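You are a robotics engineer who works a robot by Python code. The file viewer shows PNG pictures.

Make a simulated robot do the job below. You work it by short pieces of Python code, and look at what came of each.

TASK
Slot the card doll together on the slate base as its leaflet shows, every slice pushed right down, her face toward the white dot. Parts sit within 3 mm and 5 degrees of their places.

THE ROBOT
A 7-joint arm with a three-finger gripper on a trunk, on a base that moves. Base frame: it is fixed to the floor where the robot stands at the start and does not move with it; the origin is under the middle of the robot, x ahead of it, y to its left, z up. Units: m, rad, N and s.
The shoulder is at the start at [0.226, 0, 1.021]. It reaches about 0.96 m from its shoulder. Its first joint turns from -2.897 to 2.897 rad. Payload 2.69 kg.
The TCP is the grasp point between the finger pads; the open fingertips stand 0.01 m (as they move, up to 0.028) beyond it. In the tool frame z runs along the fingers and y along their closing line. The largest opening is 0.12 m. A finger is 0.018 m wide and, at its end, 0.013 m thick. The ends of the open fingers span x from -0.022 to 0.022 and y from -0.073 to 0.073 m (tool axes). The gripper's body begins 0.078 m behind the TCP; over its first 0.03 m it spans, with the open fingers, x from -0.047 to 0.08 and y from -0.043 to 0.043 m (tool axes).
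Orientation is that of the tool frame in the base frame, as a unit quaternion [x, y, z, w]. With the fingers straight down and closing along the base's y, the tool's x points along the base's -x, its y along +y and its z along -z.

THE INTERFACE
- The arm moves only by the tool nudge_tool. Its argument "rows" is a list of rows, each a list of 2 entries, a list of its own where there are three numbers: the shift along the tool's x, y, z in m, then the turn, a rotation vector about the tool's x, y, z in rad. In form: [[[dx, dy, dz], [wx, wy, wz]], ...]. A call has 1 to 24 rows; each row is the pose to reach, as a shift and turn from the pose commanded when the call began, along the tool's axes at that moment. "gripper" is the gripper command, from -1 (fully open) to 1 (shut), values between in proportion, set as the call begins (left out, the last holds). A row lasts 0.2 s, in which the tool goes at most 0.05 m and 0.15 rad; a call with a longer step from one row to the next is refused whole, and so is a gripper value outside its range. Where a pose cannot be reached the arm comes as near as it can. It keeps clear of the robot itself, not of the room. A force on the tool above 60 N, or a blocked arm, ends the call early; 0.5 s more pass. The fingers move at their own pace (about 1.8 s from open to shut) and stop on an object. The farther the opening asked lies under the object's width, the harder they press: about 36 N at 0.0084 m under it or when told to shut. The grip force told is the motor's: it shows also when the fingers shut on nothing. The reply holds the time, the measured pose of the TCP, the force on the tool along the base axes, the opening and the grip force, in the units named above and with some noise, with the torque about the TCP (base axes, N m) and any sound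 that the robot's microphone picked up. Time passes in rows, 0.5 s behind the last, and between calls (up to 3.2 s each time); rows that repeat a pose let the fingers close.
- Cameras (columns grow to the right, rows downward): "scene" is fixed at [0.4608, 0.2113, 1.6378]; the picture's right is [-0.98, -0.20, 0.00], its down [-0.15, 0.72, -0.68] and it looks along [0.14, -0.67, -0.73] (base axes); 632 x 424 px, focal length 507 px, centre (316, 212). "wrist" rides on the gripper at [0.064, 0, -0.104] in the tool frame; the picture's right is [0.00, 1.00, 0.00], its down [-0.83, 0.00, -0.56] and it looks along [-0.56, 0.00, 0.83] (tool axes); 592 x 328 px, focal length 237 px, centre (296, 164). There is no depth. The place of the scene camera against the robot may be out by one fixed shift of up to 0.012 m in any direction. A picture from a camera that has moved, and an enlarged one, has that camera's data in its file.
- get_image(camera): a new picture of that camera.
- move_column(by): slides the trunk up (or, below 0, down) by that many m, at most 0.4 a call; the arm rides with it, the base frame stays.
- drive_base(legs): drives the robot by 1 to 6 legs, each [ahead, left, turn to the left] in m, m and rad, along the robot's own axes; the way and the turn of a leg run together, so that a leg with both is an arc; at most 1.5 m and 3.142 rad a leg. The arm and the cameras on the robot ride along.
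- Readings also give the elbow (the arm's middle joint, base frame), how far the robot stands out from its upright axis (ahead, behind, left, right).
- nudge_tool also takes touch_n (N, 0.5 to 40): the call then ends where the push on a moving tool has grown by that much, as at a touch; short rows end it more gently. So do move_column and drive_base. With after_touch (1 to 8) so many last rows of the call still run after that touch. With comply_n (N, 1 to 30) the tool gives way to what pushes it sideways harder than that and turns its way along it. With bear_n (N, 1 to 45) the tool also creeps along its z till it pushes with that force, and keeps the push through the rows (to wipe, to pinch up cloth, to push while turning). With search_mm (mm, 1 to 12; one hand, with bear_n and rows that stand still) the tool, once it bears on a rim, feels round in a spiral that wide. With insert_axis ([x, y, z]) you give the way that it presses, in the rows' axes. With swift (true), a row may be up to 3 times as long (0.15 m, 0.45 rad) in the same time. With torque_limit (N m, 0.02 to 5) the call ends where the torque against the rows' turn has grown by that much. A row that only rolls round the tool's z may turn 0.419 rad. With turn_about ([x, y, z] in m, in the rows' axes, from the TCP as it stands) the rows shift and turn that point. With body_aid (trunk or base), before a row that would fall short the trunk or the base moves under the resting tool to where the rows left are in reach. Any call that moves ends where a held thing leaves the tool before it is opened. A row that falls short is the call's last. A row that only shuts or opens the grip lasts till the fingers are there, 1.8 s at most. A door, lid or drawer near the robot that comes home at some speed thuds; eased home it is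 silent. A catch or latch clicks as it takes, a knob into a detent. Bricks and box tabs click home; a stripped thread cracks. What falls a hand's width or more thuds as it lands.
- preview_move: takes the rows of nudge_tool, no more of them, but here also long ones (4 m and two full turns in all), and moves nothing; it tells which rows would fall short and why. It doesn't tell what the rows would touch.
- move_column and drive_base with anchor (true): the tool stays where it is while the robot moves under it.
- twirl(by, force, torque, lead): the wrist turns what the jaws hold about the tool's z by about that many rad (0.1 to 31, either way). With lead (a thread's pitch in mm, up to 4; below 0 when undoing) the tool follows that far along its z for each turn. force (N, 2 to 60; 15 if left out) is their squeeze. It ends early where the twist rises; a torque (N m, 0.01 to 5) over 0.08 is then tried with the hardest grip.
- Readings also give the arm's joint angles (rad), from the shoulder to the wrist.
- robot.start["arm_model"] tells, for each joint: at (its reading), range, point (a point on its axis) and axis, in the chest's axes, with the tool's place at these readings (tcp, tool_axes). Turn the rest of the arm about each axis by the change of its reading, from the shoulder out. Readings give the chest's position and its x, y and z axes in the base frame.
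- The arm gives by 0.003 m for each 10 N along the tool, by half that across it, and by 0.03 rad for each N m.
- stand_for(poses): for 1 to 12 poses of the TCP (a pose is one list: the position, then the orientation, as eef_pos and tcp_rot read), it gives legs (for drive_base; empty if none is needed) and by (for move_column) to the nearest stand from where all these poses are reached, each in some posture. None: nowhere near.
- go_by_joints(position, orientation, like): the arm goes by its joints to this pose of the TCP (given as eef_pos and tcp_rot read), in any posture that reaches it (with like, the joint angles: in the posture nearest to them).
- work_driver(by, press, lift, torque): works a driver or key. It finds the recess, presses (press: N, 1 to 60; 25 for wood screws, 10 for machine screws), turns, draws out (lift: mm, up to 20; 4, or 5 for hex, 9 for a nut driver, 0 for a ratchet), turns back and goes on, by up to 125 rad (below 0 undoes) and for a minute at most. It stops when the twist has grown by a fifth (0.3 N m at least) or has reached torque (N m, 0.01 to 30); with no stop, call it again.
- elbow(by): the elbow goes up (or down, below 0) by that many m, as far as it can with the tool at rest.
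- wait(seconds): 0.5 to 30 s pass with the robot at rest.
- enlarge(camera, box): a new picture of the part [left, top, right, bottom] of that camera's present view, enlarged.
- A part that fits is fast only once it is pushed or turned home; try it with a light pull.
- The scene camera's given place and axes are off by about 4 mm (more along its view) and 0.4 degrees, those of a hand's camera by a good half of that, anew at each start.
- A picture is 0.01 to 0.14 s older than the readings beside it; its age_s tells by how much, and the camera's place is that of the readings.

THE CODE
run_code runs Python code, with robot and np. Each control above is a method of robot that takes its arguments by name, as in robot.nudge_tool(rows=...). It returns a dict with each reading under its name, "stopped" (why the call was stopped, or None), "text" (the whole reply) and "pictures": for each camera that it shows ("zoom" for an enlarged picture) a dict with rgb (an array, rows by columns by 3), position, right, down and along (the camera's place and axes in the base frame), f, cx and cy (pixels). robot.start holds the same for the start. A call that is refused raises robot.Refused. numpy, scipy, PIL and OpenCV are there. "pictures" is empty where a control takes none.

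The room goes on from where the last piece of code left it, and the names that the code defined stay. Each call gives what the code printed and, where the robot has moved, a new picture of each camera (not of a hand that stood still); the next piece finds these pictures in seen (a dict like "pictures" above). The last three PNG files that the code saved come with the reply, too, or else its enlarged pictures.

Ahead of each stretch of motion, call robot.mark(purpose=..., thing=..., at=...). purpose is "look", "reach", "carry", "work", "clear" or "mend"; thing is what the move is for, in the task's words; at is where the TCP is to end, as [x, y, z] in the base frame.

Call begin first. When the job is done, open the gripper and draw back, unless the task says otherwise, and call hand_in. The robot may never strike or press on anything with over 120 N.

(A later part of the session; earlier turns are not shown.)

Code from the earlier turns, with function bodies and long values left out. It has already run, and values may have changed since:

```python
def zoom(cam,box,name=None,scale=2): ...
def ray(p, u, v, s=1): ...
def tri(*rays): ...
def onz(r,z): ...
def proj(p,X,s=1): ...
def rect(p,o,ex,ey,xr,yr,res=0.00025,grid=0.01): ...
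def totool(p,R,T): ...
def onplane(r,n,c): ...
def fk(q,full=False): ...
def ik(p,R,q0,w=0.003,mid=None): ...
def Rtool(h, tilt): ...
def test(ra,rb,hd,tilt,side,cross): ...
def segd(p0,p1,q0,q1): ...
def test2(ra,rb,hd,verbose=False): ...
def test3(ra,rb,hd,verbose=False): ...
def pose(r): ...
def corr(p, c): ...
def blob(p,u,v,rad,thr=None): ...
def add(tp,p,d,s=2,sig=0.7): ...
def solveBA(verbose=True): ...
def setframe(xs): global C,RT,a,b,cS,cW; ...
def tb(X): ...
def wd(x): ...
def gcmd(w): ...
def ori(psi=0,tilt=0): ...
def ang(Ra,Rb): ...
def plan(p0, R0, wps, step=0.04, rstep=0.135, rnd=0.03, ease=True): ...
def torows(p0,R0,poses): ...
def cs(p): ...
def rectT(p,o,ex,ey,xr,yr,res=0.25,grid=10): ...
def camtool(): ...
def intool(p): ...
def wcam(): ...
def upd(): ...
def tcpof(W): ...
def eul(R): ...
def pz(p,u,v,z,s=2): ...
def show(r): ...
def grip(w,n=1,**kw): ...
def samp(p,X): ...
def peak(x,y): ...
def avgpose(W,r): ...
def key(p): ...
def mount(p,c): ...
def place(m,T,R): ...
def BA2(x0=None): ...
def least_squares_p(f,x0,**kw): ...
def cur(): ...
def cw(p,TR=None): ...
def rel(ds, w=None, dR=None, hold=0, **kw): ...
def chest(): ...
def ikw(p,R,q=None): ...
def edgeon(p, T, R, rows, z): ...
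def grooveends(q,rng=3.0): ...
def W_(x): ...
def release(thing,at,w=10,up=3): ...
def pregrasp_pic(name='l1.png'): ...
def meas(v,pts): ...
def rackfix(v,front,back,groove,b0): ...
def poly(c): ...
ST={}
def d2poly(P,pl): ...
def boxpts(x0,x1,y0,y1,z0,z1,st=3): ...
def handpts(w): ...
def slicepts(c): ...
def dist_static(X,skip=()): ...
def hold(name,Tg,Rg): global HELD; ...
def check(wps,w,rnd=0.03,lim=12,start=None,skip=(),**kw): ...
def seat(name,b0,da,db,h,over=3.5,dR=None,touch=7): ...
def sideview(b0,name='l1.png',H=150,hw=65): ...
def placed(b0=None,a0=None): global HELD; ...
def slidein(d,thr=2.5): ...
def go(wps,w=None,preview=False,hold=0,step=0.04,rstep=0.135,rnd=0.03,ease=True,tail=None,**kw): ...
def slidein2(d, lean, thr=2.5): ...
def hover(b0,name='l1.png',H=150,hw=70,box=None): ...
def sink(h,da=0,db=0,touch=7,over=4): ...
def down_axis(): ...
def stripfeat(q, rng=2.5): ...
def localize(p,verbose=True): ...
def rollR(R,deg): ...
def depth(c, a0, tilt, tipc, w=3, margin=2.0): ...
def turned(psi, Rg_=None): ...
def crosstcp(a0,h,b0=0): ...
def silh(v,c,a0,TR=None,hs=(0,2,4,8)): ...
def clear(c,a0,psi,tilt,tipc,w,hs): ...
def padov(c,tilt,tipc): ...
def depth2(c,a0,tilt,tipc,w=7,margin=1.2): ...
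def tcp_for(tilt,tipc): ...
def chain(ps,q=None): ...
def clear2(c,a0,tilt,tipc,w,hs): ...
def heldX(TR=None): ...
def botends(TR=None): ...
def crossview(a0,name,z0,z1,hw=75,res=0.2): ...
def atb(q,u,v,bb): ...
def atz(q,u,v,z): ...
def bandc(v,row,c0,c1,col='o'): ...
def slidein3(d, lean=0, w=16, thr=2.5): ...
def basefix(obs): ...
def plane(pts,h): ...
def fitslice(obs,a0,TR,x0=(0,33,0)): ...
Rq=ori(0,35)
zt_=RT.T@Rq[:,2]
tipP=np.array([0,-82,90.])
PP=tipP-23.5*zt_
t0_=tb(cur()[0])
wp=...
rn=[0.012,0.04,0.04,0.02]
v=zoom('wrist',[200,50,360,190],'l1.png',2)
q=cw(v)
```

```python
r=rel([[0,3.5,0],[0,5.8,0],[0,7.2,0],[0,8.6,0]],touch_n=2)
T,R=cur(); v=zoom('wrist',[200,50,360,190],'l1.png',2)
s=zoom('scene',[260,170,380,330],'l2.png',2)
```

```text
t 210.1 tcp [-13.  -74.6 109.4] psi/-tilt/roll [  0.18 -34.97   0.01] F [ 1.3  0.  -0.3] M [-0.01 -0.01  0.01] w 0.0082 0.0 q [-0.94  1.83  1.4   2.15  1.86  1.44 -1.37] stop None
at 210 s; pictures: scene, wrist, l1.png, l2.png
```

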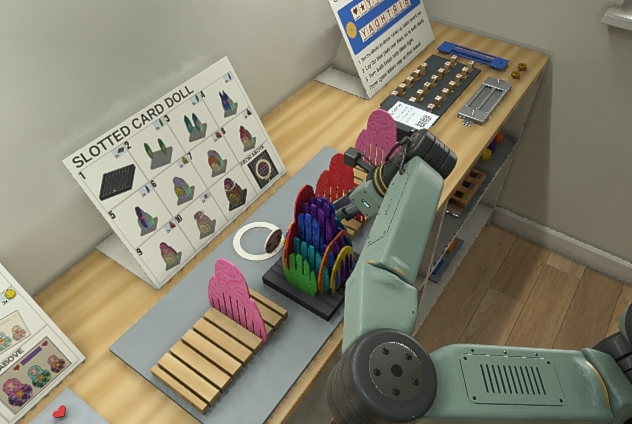

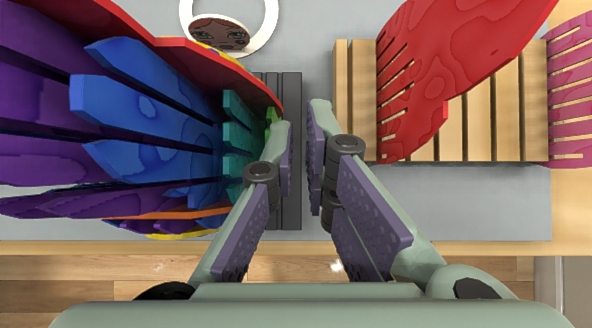

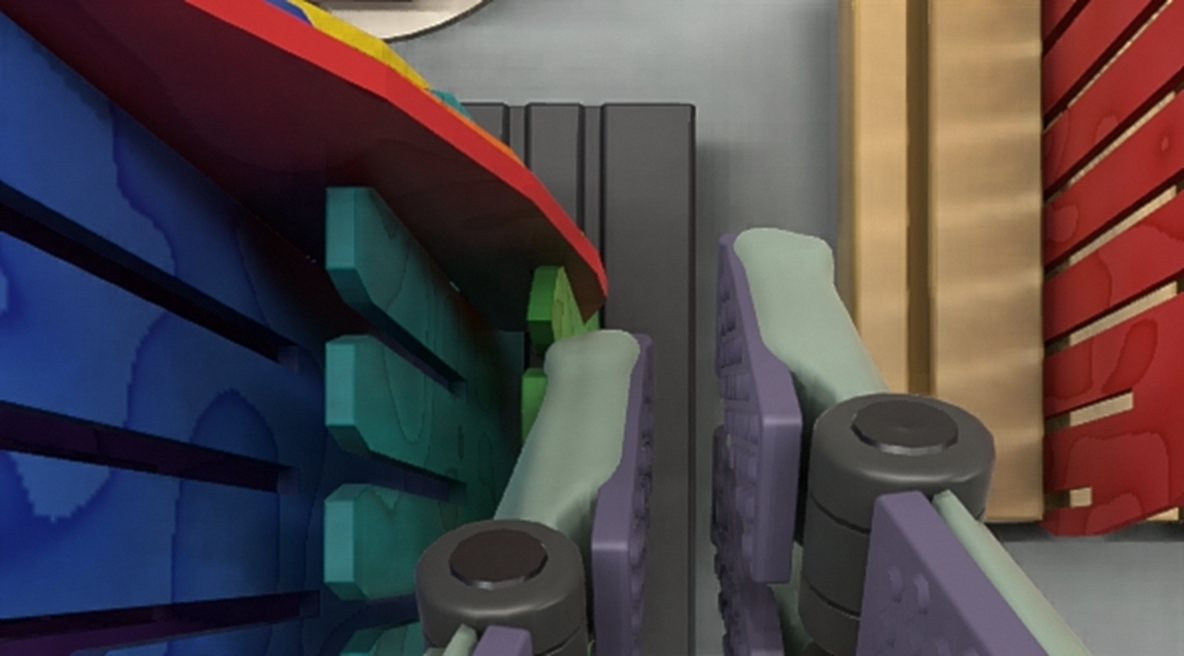

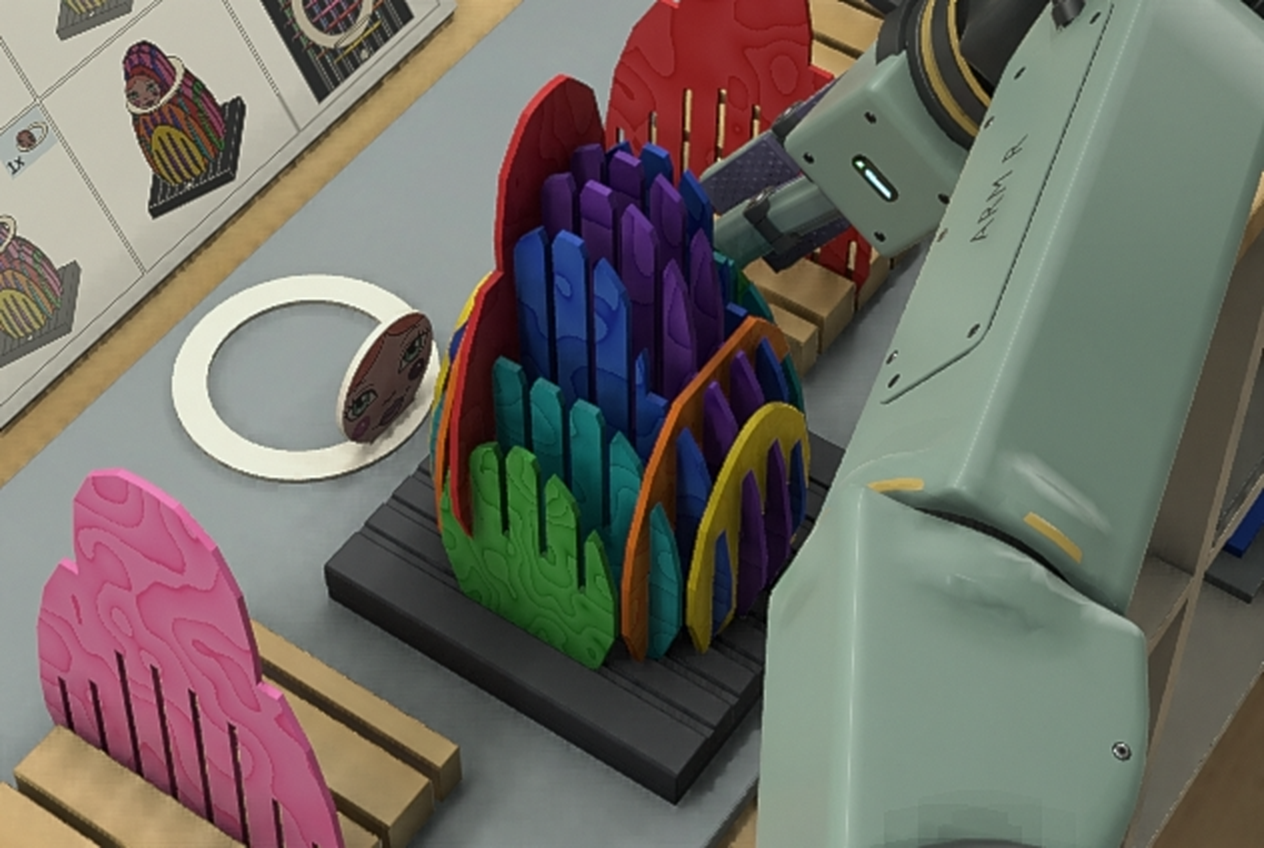

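```python
q=cw(v); print('green top inner edge',pz(q,523,405,99.5).round(2),'base corner',pz(q,695,104,0).round(2),'teal',pz(q,325,380,119.5).round(2))
vz=zoom('wrist',[250,92,310,132],'l1.png',2)
```

```text
green top inner edge [ -0.53 -55.07  99.5 ] base corner [ 76.74 -78.29   0.  ] teal [ -0.71 -37.39 119.5 ]
at 210 s; pictures: l1.png
```

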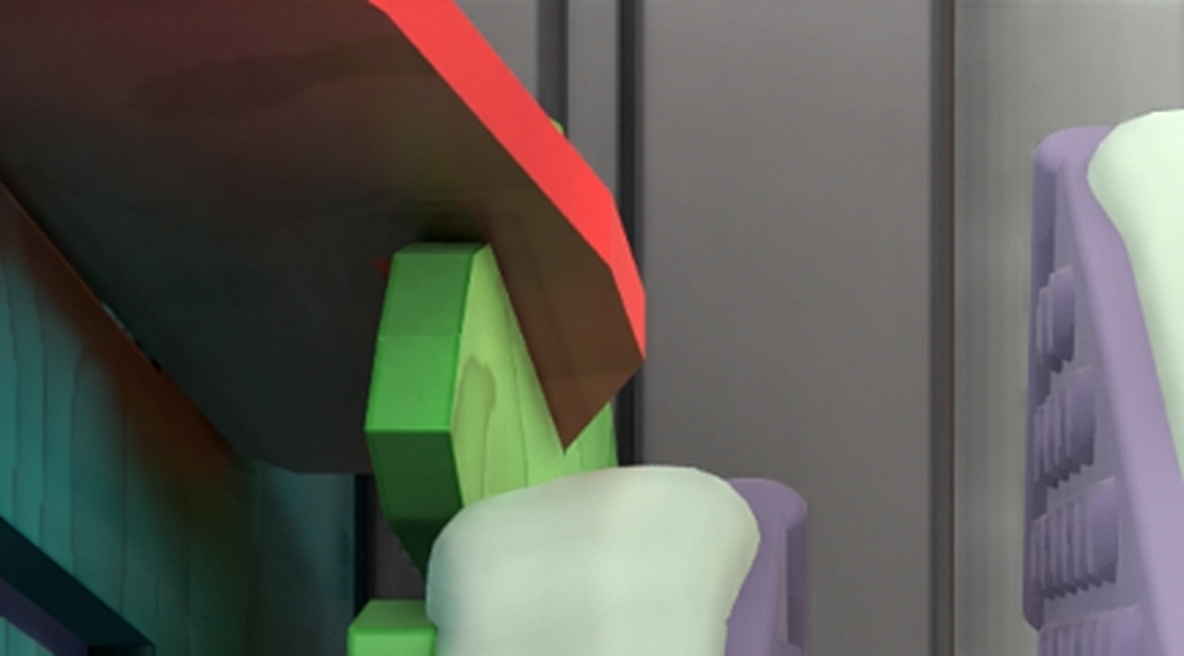

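```python
r=rel([[0,0.8,0],[0,1.5,0]],touch_n=2)
T,R=cur(); vz=zoom('wrist',[250,92,310,132],'l1.png',2)
s=zoom('scene',[260,170,380,330],'l2.png',2)
```

```text
t 210.7 tcp [-11.9 -72.6 109.4] psi/-tilt/roll [  0.18 -34.97   0.06] F [ 0.1  0.6 -0.9] M [ 0.01 -0.01 -0.01] w 0.0082 0.0 q [-0.94  1.83  1.4   2.15  1.86  1.44 -1.37] stop None
at 211 s; pictures: scene, wrist, l1.png, l2.png
```

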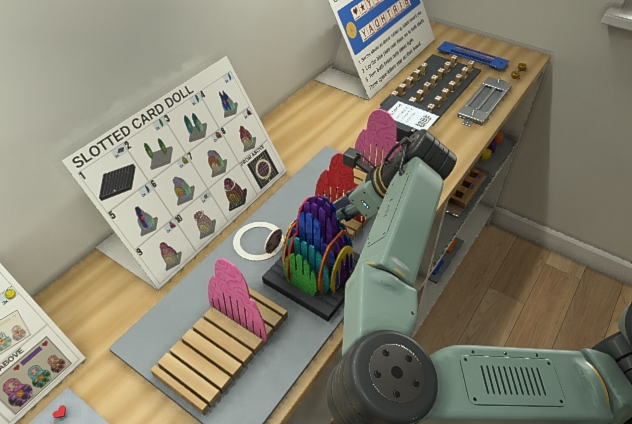

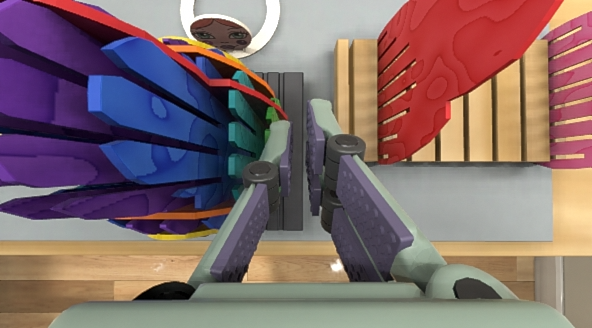

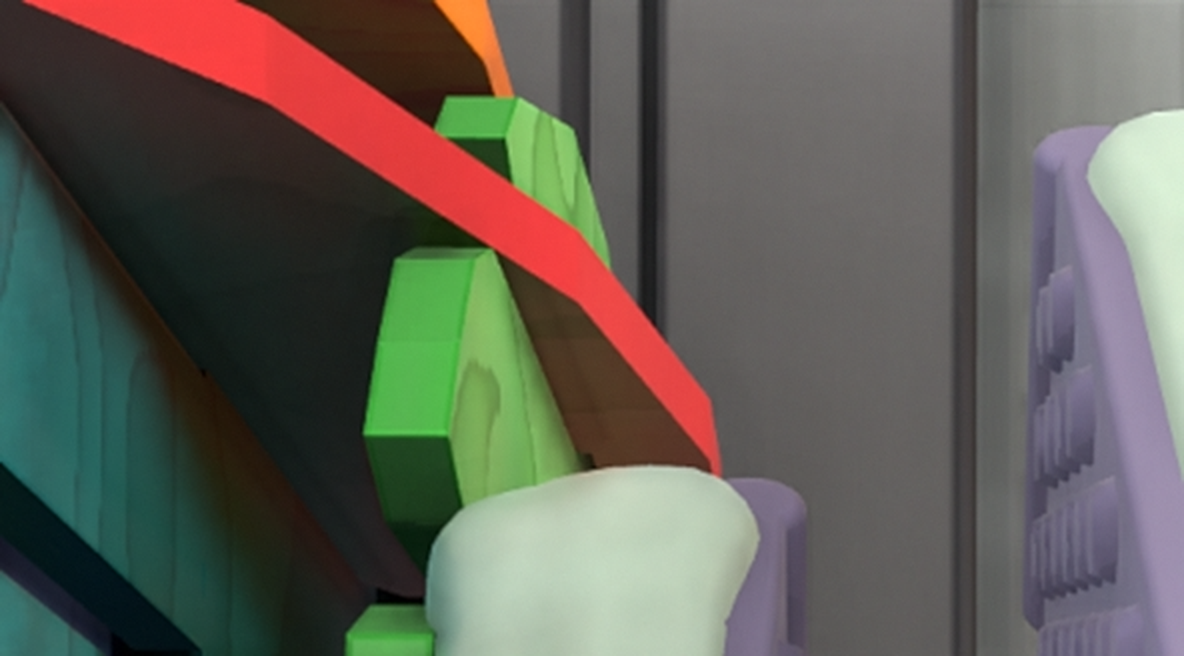

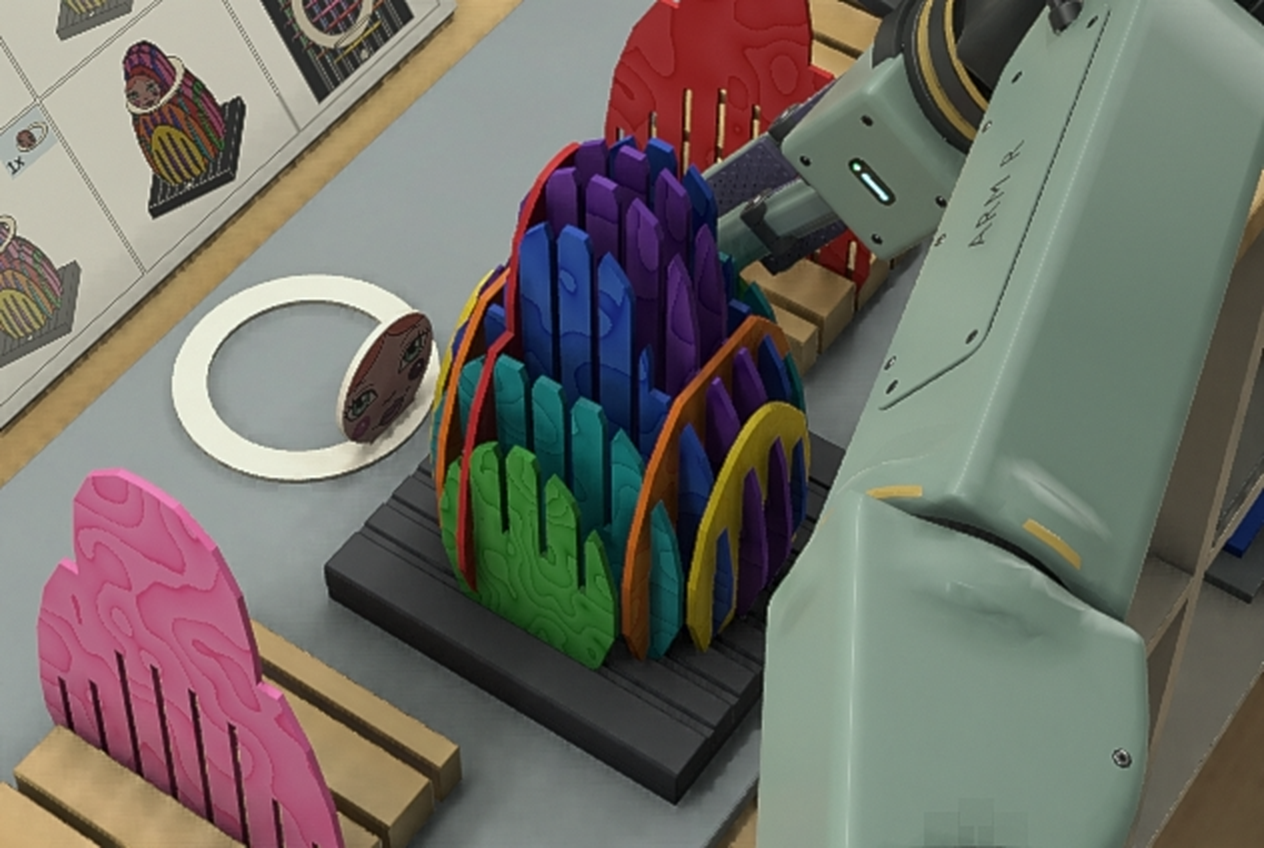

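```python
s=crossview(24,'l1.png',-10,200,res=0.25)
ST['red2']=('red',np.array([24,0,0.]),1)
TC=(7,159); TILT=35
u,z=tcp_for(TILT,TC); G=np.array([50-u,-153,z-20]); Rq=ori(0,TILT); zt_=RT.T@Rq[:,2]; PG=G-zt_*36; print(G,PG)
t0_=tb(cur()[0])
wp=[(wd(t0_+[-6,-14,14]),Rq),(wd([-15,-125,185]),Rq),(wd(PG+[-7,-4,12]),Rq),(wd(PG+[0,-4,0]),Rq)]
rn=[0.012,0.03,0.012]
check(wp,8.2,rn,lim=20)
```

```text
[  29.521  -153.      158.2501] [   8.8722 -153.      187.7395]
  near ('hand', 'green1') (1.6, [-14.0, -77.0, 113.0])
  near ('hand', 'teal1') (12.4, [-14.0, -77.0, 113.0])
  near ('hand', 'red2') (17.2, [-14.0, -77.0, 113.0])
at 211 s; pictures: l1.png
```

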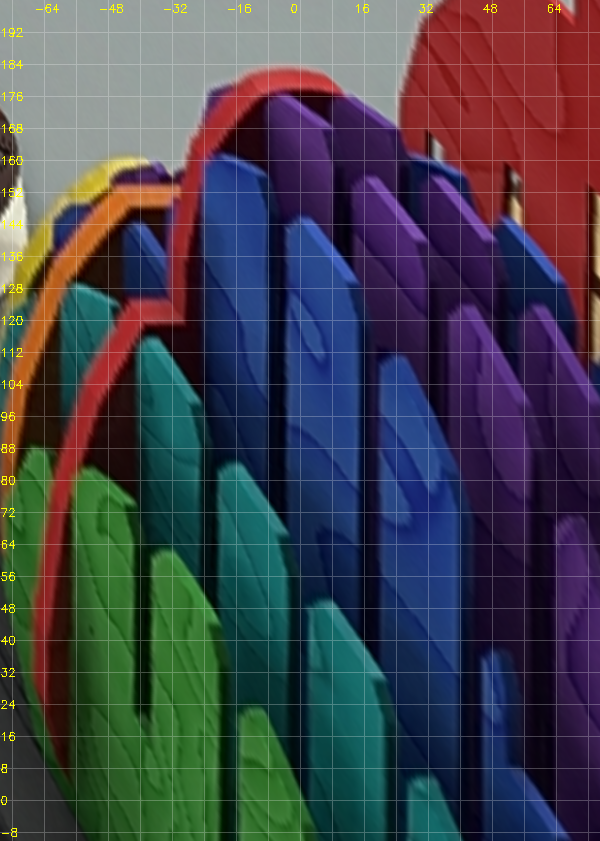

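```python
robot.mark(purpose='reach',thing='red slice',at=W_(G))
r=go(wp,rnd=rn)
vp=pregrasp_pic('l1.png')
```

```text
t 212.2 tcp [   8.1 -157.3  189.2] psi/-tilt/roll [  0.3  -34.94   0.15] F [0.2 0.2 0.1] M [ 0.01  0.02 -0.03] w 0.0082 0.0 q [-0.67  1.9   1.3   1.9   1.77  1.59 -1.35] stop None
at 212 s; pictures: scene, wrist, l1.png
```

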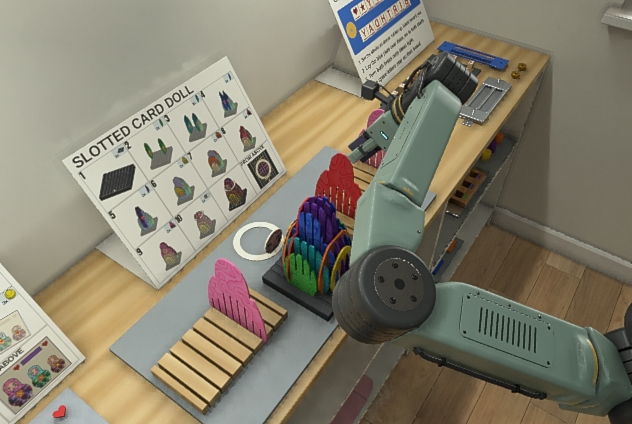

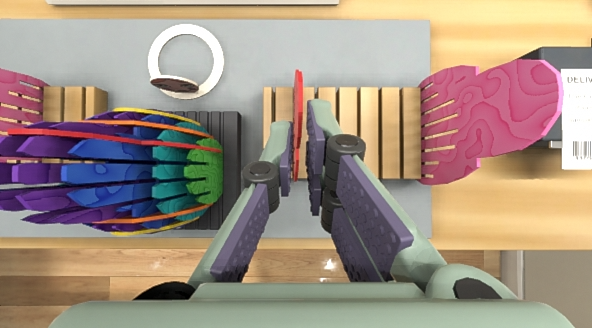

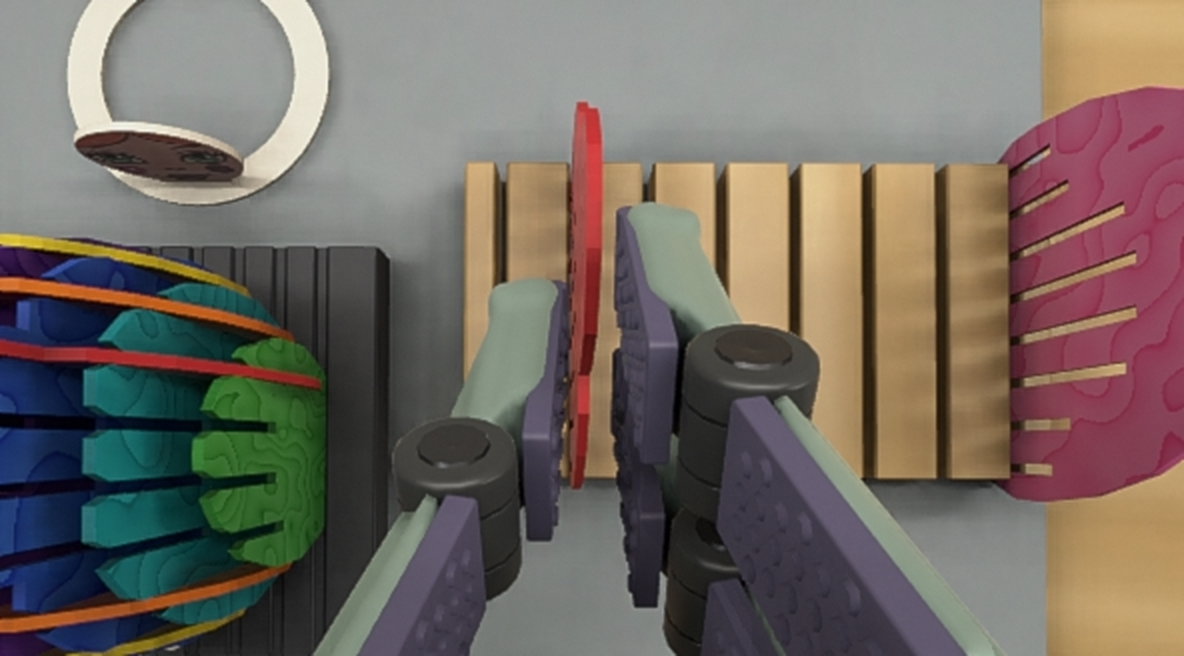

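```python
Tn,Rn=rackfix(vp,(900,478),(755,164),(648,166),-181)
q=cw(vp,(Tn,Rn))
print(pz(q,720,166,1).round(2),pz(q,501,166,1).round(2))
print('top',pz(q,594,200,158).round(2),'shoulder',pz(q,582,377,99.5).round(2),pz(q,582,407,99.5).round(2),'low',pz(q,576,488,4.9).round(2))
print(G-tb(Tn))
```

```text
rackfix [ 0.04  0.15 -0.15] [   8.16 -157.15  189.06]
[ 109.11 -208.6     1.  ] [ 108.71 -124.69    1.  ]
top [  48.86 -157.74  158.  ] shoulder [  19.93 -155.82   99.5 ] [  12.1  -155.86   99.5 ] low [ -14.18 -154.09    4.9 ]
[ 21.3602   4.151  -30.8064]
at 212 s; pictures: none, as the robot has not moved
```

```python
d=G-tb(Tn); d[0]-=0.4; d[1]=3.5
vg=slidein3(d,lean=-3.9,w=16)
```

```text
t 213.5 tcp [  28.5 -157.7  156.4] psi/-tilt/roll [ -0.3  -34.93   0.12] F [-0.1  0.6  0.2] M [-0.02  0.02  0.01] w 0.016 0.0 q [-0.66  1.86  1.36  1.88  1.83  1.53 -1.34] stop None
t 214.2 tcp [  28.  -153.4  157.6] psi/-tilt/roll [ -0.28 -34.94   0.02] F [ 0.4 -1.2 -0.3] M [-0.01 -0.    0.02] w 0.0034 24.3 q [-0.67  1.86  1.36  1.88  1.83  1.53 -1.33] stop None
at 214 s; pictures: scene, wrist, l2.png
```

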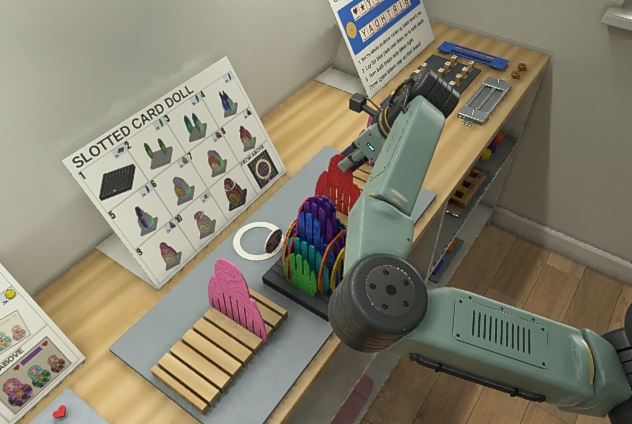

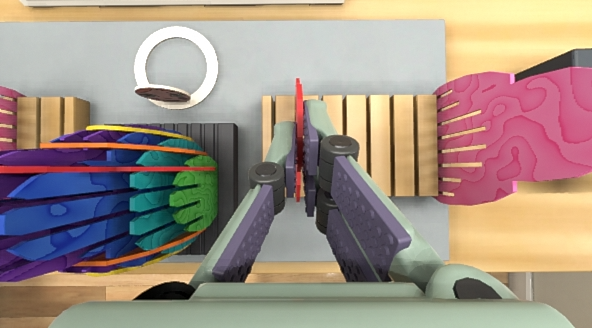

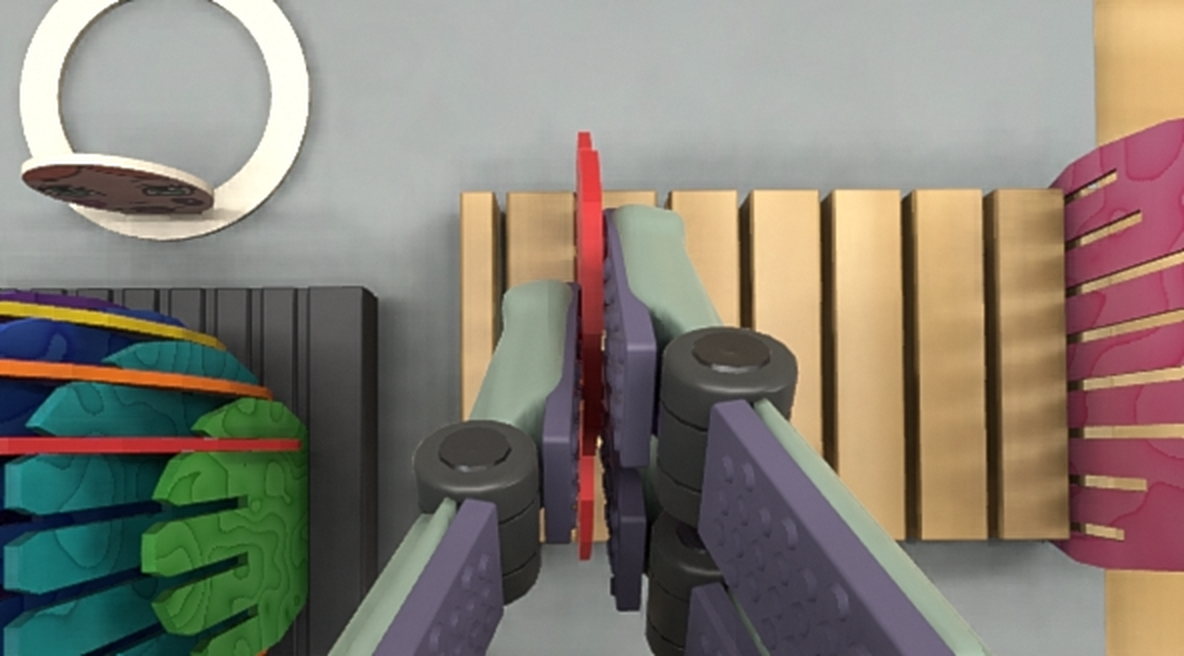

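```python
Tg,Rg=rackfix(vg,(950,539),(785,191),(744,193),-209)
q=cw(vg,(Tg,Rg)); print(pz(q,586,456,99.5).round(2),pz(q,586,497,99.5).round(2),pz(q,584,133,79.6).round(2),pz(q,585,558,42).round(2))
hold('red1',Tg,Rg); RG=Rg; off=tb(Tg)-np.array([50,-153,-20]); off[1]=0; print(off,eul(RG))
t0_=tb(cur()[0])
wp=[(wd(t0_+[0,0,45]),turned(0)),(wd([15,-156,305]),turned(-5)),(wd([-12,-130,368]),turned(-45)),(wd([-25,-50,375]),turned(-87)),(crosstcp(-24,196),turned(-90)),(crosstcp(-24,186),turned(-90))]
rn=[0.015,0.04,0.04,0.03,0.006]
check(wp,3,rn,lim=20)
chain([(tb(p_),R_) for p_,R_ in wp])
```

```text
rackfix [ 0.94 -0.02 -0.06] [  28.99 -153.43  157.54]
[  20.68 -152.99   99.5 ] [  11.6  -152.93   99.5 ] [ 100.4  -153.22   79.6 ] [  -9.94 -153.11   42.  ]
[-21.0114   0.     177.5426] [ -0.2783 -34.945    0.0193]
  near ('held', 'purple1') (6.2, [-24.0, 21.0, 364.0])
  near ('held', 'purple2') (6.2, [-24.0, 21.0, 364.0])
  near ('held', 'blue1') (17.0, [-24.0, 21.0, 364.0])
  near ('held', 'blue2') (17.0, [-24.0, 21.0, 364.0])
[  28. -153.  203.] [-0.63  1.82  1.23  1.82  1.83  1.66 -1.26] 0.0001 0.34
[  15. -156.  305.] [-0.6   1.94  1.07  1.68  1.71  1.75 -1.09] 0.0001 0.23
[ -12. -130.  368.] [-0.73  1.88  0.85  1.57  1.4   1.67 -0.32] 0.0001 0.28
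[-25. -50. 375.] [-0.86  1.92  0.95  1.28  0.91  1.78  0.62] 0.0001 0.23
[-24.  21. 374.] [-0.97  1.95  1.01  1.19  0.81  1.84  0.82] 0.0002 0.16
[-24.  21. 364.] [-0.98  1.94  1.01  1.23  0.82  1.83  0.82] 0.0002 0.18
at 214 s; pictures: none, as the robot has not moved
```

```python
robot.mark(purpose='carry',thing='red slice',at=W_(tb(crosstcp(-24,33))))
r=go(wp,rnd=rn,tail=(2.5,1.8))
T,R=cur(); botends()
vt=zoom('wrist',[240,72,340,142],'l1.png',2)
vb=zoom('wrist',[270,170,330,215],'l2.png',2)
```

```text
t 218.4 tcp [-24.   19.8 362.3] psi/-tilt/roll [-89.8  -34.73   0.36] F [-0.2 -0.2 -0.5] M [ 0.02 -0.02 -0.01] w 0.0034 33.5 q [-0.92  1.86  0.9   1.23  0.94  1.89  0.75] stop None
bottom ends [-22.54 -56.55 184.46] [-23.34  55.45 184.89] mid [-22.94  -0.55 184.67]
at 218 s; pictures: scene, wrist, l1.png, l2.png
```

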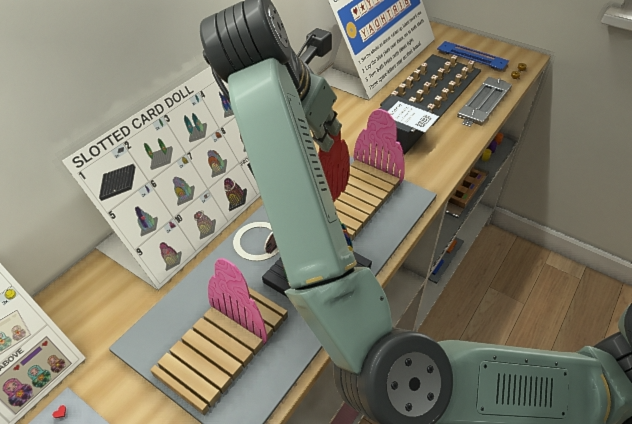

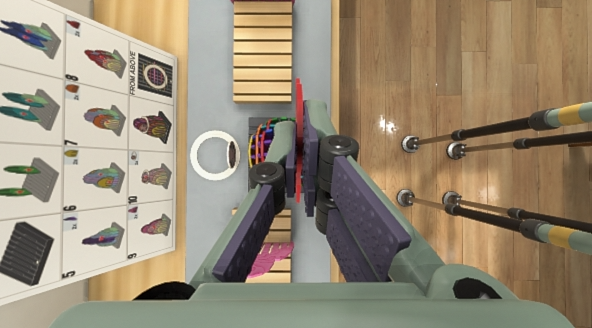

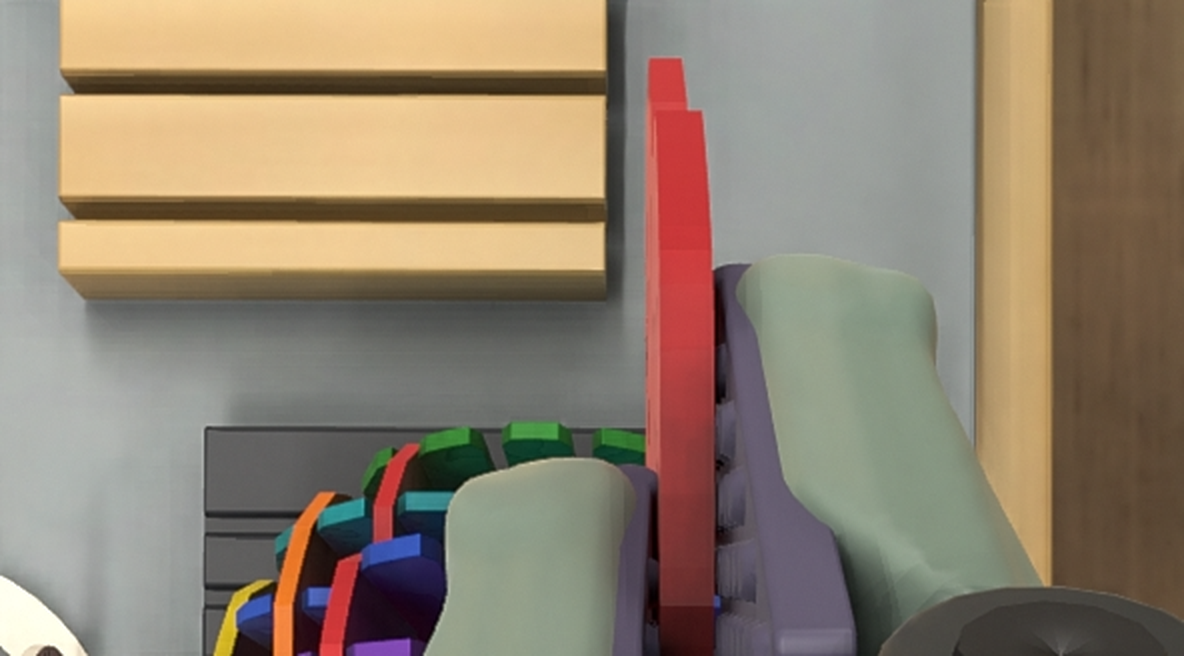

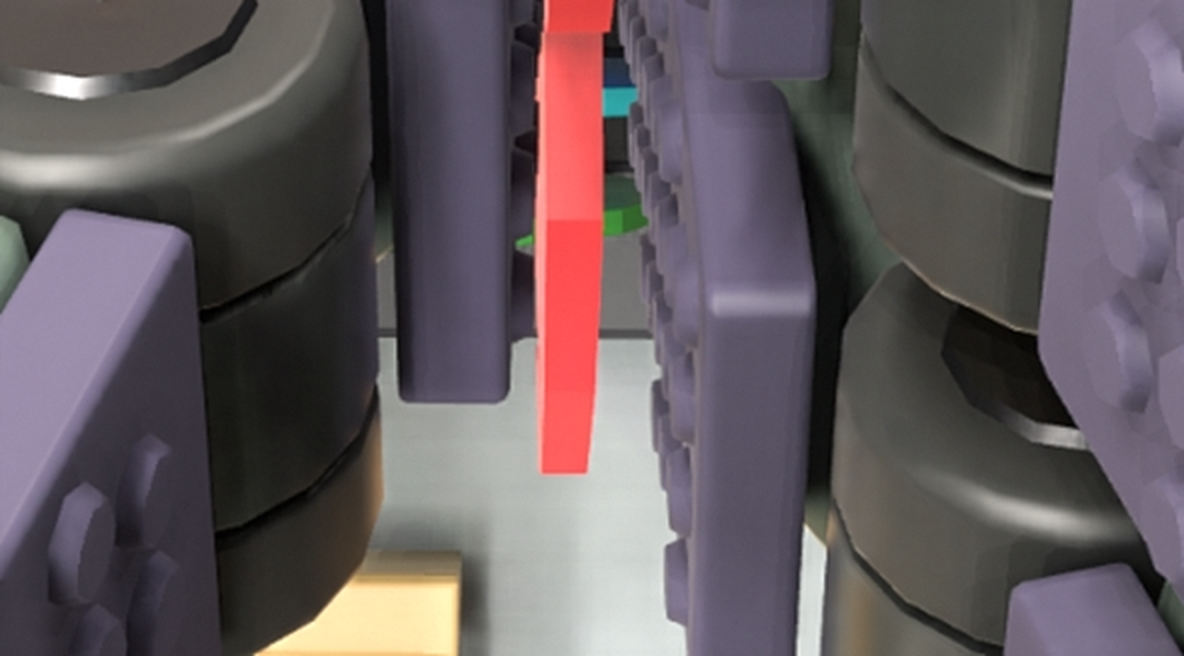

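```python
TRf=basefix([(vt,205,427,77.65,-77.65),(vt,630,427,None,-77.65),(vb,450,337,None,77.65)])
e0,e1=botends(TRf); h=(e0[2]+e1[2])/2
q1,q2=cw(vt,TRf),cw(vb,TRf)
print('rack front edge',pz(q1,606,150,1).round(2),'green top',pz(q1,537,428,99.5).round(2),'seated red',pz(q1,384,520,119.5).round(2))
pts=[pz(q1,665.5,59,h+99.6),pz(q1,680,111,h+152),pz(q1,686,607,h+175),pz(q2,575,220,h+119.5),pz(q2,565,473,h+62)]
print(np.round(pts,2)); plane(pts,h); print(tb(TRf[0]),eul(TRf[1]))
```

```text
fix [ 0.06  0.05  0.48 -0.   -0.01 -0.04] res [-0.    0.23 -0.13 -0.1 ]
bottom ends [-22.5  -56.5  184.95] [-23.21  55.5  185.37] mid [-22.85  -0.5  185.16]
rack front edge [ -10.25 -138.58    1.  ] green top [ -0.88 -56.55  99.5 ] seated red [ 23.28 -36.95 119.5 ]
[[-22.69 -51.37 284.76]
 [-23.58 -28.03 337.16]
 [-23.85   8.48 360.16]
 [-23.79  38.34 304.66]
 [-23.65  60.08 247.16]]
a at bottom centre -22.54  yaw(far end to +a) 0.57 deg  lean(top to +a) -0.43 deg res [-0.09  0.18 -0.09 -0.04  0.04]
[-23.9334  19.8297 362.7769] [-89.8473 -34.7269   0.3729]
at 218 s; pictures: none, as the robot has not moved
```

```python
robot.mark(purpose='work',thing='red slice',at=W_(tb(crosstcp(-24,33))))
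zs=[0.5,3,7,14,26,45,65,85,100,115,130,143,149,152]
r=rel([[-0.8,0.35,-z] for z in zs],dR=[[0,0.2,-0.55]]*len(zs),touch_n=3)
T,R=cur(); botends()
v=zoom('wrist',[200,50,400,250],'l1.png',2)
s=zoom('scene',[260,130,380,330],'l2.png',2)
```

```text
t 225.3 tcp [-23.9  18.8 210.1] psi/-tilt/roll [-89.98 -34.98  -0.13] F [ 0.4  1.3 -0.2] M [ 0.04  0.02 -0.01] w 0.0034 32.9 q [-1.08  1.62  1.07  1.58  1.02  1.67  0.79] stop None
bottom ends [-24.33 -58.28  32.56] [-24.23  53.72  32.5 ] mid [-24.28  -2.28  32.53]
at 225 s; pictures: scene, wrist, l1.png, l2.png
```

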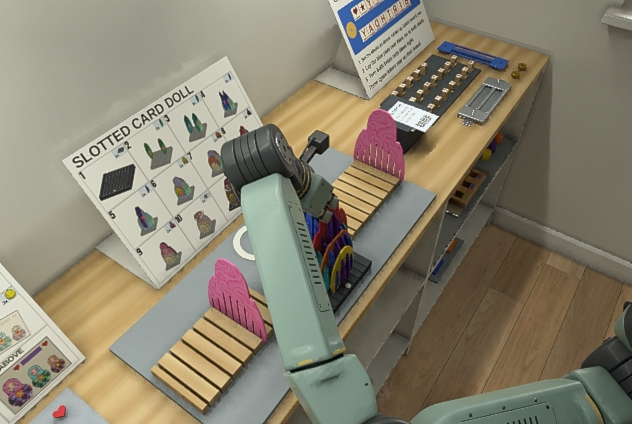

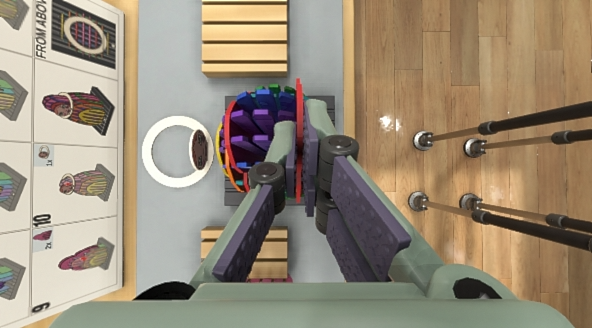

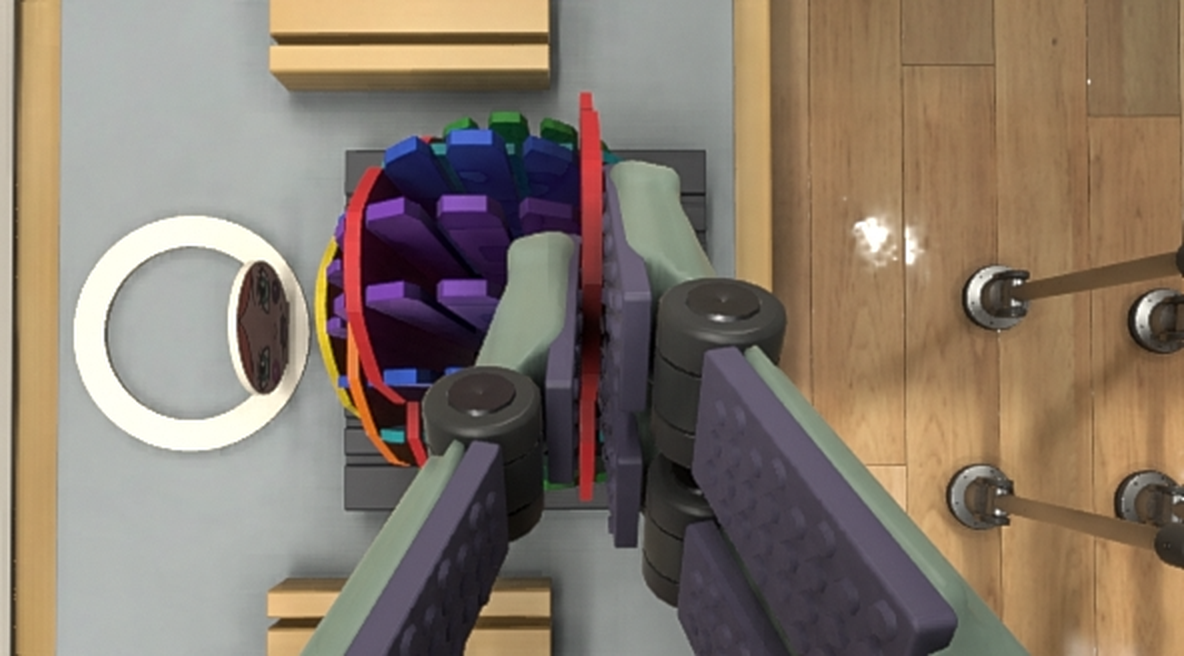

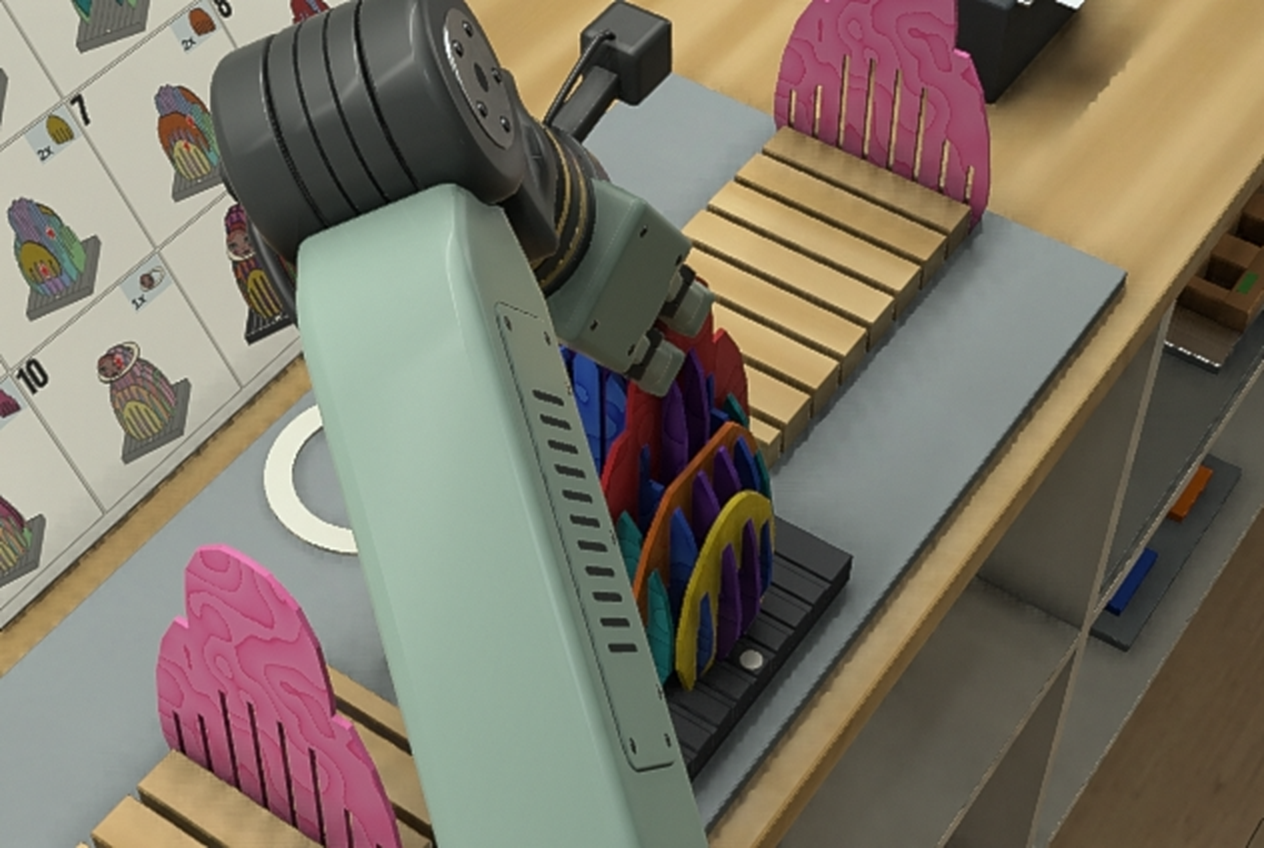

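```python
robot.mark(purpose='clear',thing='red slice',at=W_(tb(cur()[0])+[0,0,1]))
r=rel([[0,0,0],[0,0,1.0]],w=8)
T,R=cur(); v=zoom('wrist',[240,70,360,220],'l1.png',2)
silh(v,'red',-24.3,hs=(0,4,8,16,30))
s=crossview(-24,'l2.png',-10,200,res=0.25)
```

```text
t 226.2 tcp [-24.9  20.  211.3] psi/-tilt/roll [-90.01 -34.92  -0.07] F [-0.8  0.   0.8] M [ 0.02 -0.02  0.01] w 0.0078 0.1 q [-1.08  1.63  1.06  1.58  1.01  1.68  0.79] stop None
0 [579.3  95.2] [-24. -54.  90.] [579.4 565.6] [-24.  63.  48.]
4 [579.4  89.7] [-24. -54.  94.] [579.5 567.6] [-24.  63.  52.]
8 [579.6  84. ] [-24. -54.  98.] [579.6 569.6] [-24.  63.  56.]
16 [579.8  72. ] [-24. -54. 106.] [579.8 573.7] [-24.  63.  64.]
30 [580.3  48.8] [-24. -54. 120.] [580.2 581.6] [-24.  63.  78.]
at 226 s; pictures: scene, wrist, l1.png, l2.png
```

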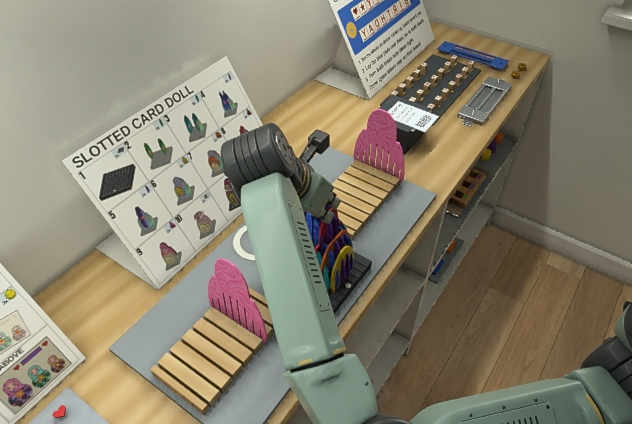

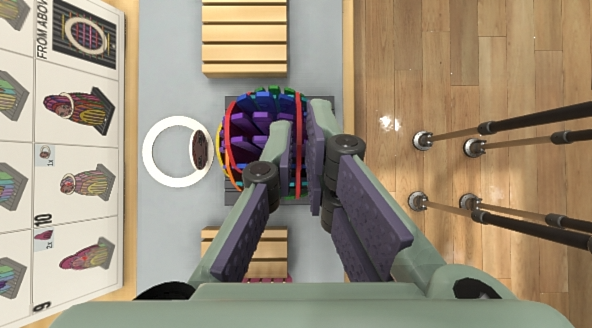

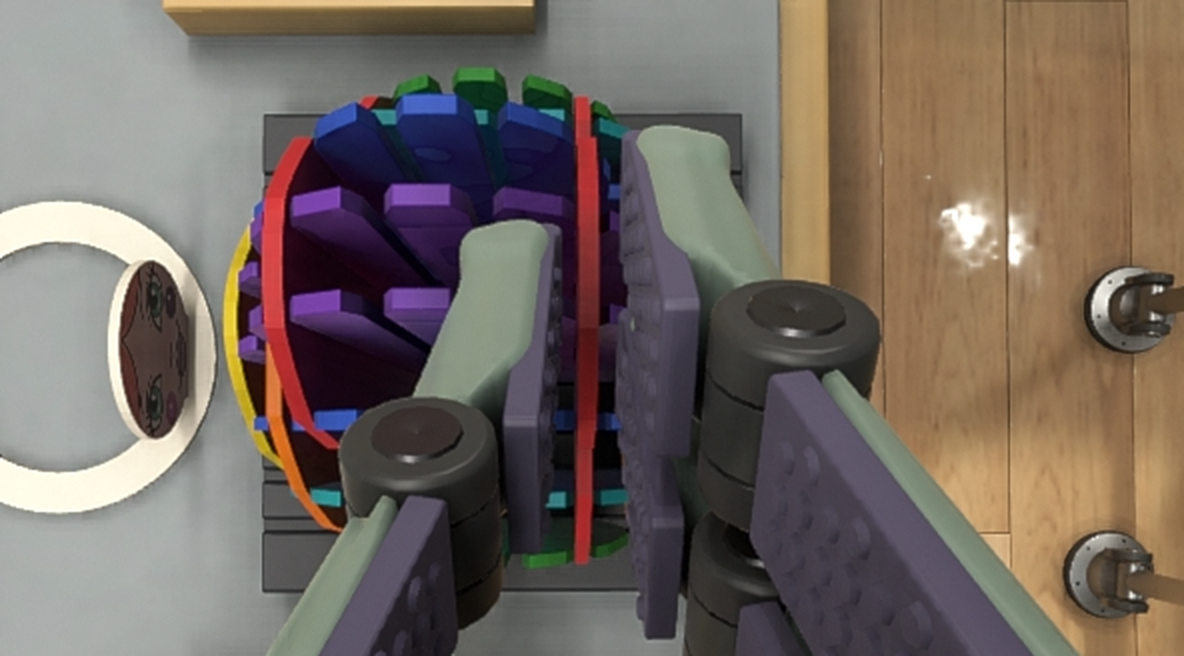

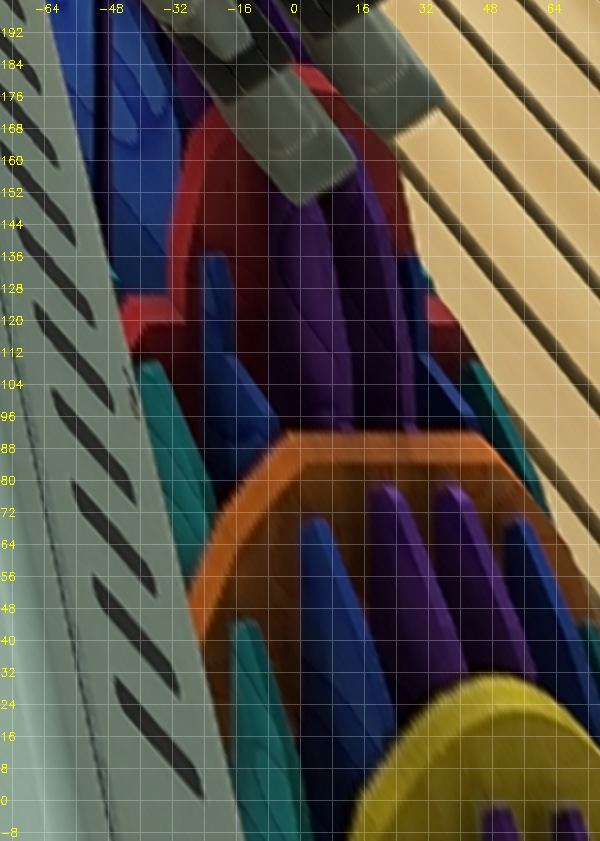

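```python
placed(a0=-24)
for tilt,tc in((35,(9,165)),(35,(10,168)),(35,(12,167)),(35,(9,170))):
    print(tilt,tc,padov('pink',tilt,tc),[depth2('pink',a0,tilt,tc,7.5,1.5) for a0 in(-8,8)])
TC=(10,168); TILT=35
u,z=tcp_for(TILT,TC); G=np.array([50-u,181,z-20]); Rq=ori(0,TILT); zt_=RT.T@Rq[:,2]; PG=G-zt_*38; print(G,PG)
ST['pink2']=('pink',np.array([50,174,-20.]),0)
t0_=tb(cur()[0])
wp=[(wd(t0_+[0,14,20]),ori(-90,35)),(wd([-25,95,245]),ori(-50,35)),(wd(PG+[-12,-12,18]),ori(-4,35)),(wd(PG+[0,-7,0]),Rq)]
rn=[0.012,0.04,0.015]
check(wp,8,rn,lim=20)
chain([(tb(p_),R_) for p_,R_ in wp]+[(G,Rq),([8,u,z+200],ori(-90,35))])
```

```text
35 (9, 165) [288, 258, 215] [(np.float64(26.0), 'purple2'), (np.float64(28.0), 'blue2')]
35 (10, 168) [241, 204, 174] [(np.float64(22.0), 'purple2'), (np.float64(24.0), 'blue2')]
35 (12, 167) [231, 214, 149] [(np.float64(20.0), 'purple2'), (np.float64(24.0), 'blue2')]
35 (9, 170) [225, 173, 173] [(np.float64(20.0), 'purple2'), (np.float64(24.0), 'blue2')]
[ 26.521  181.     167.2501] [  4.725  181.     198.3779]
  near ('hand', 'blue2') (14.5, [-25.0, 23.0, 216.0])
  near ('hand', 'purple2') (7.4, [-25.0, 23.0, 216.0])
  near ('hand', 'purple1') (16.5, [-25.0, 23.0, 216.0])
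  near ('hand', 'red1') (17.4, [-25.0, 23.0, 216.0])
[-25.  34. 231.] [-1.14  1.76  1.15  1.54  0.88  1.62  0.88] 0.0 0.39
[-25.  95. 245.] [-1.32  1.67  0.99  1.78  1.2   1.51  0.19] 0.0 0.5
[ -7. 169. 216.] [-1.41  1.67  1.04  1.95  1.62  1.51 -0.59] 0.0 0.49
[  5. 174. 198.] [-1.4   1.66  1.09  1.95  1.68  1.5  -0.66] 0.0 0.5
[ 27. 181. 167.] [-1.37  1.62  1.16  1.92  1.74  1.45 -0.64] 0.0 0.54
[  8.  23. 387.] [-0.85  2.01  1.06  0.97  0.84  1.91  0.91] 0.0002 0.1
at 226 s; pictures: none, as the robot has not moved
```

```python
robot.mark(purpose='reach',thing='pink slice',at=W_(G))
r=go(wp,rnd=rn)
vp=pregrasp_pic('l1.png')
```

```text
t 229.7 tcp [  4.3 174.4 197.5] psi/-tilt/roll [ -0.21 -34.67  -0.26] F [-0.1 -0.2 -0.1] M [0.02 0.02 0.01] w 0.0078 0.0 q [-1.5   1.9   1.24  1.94  1.5   1.24 -0.65] stop None
at 230 s; pictures: scene, wrist, l1.png
```

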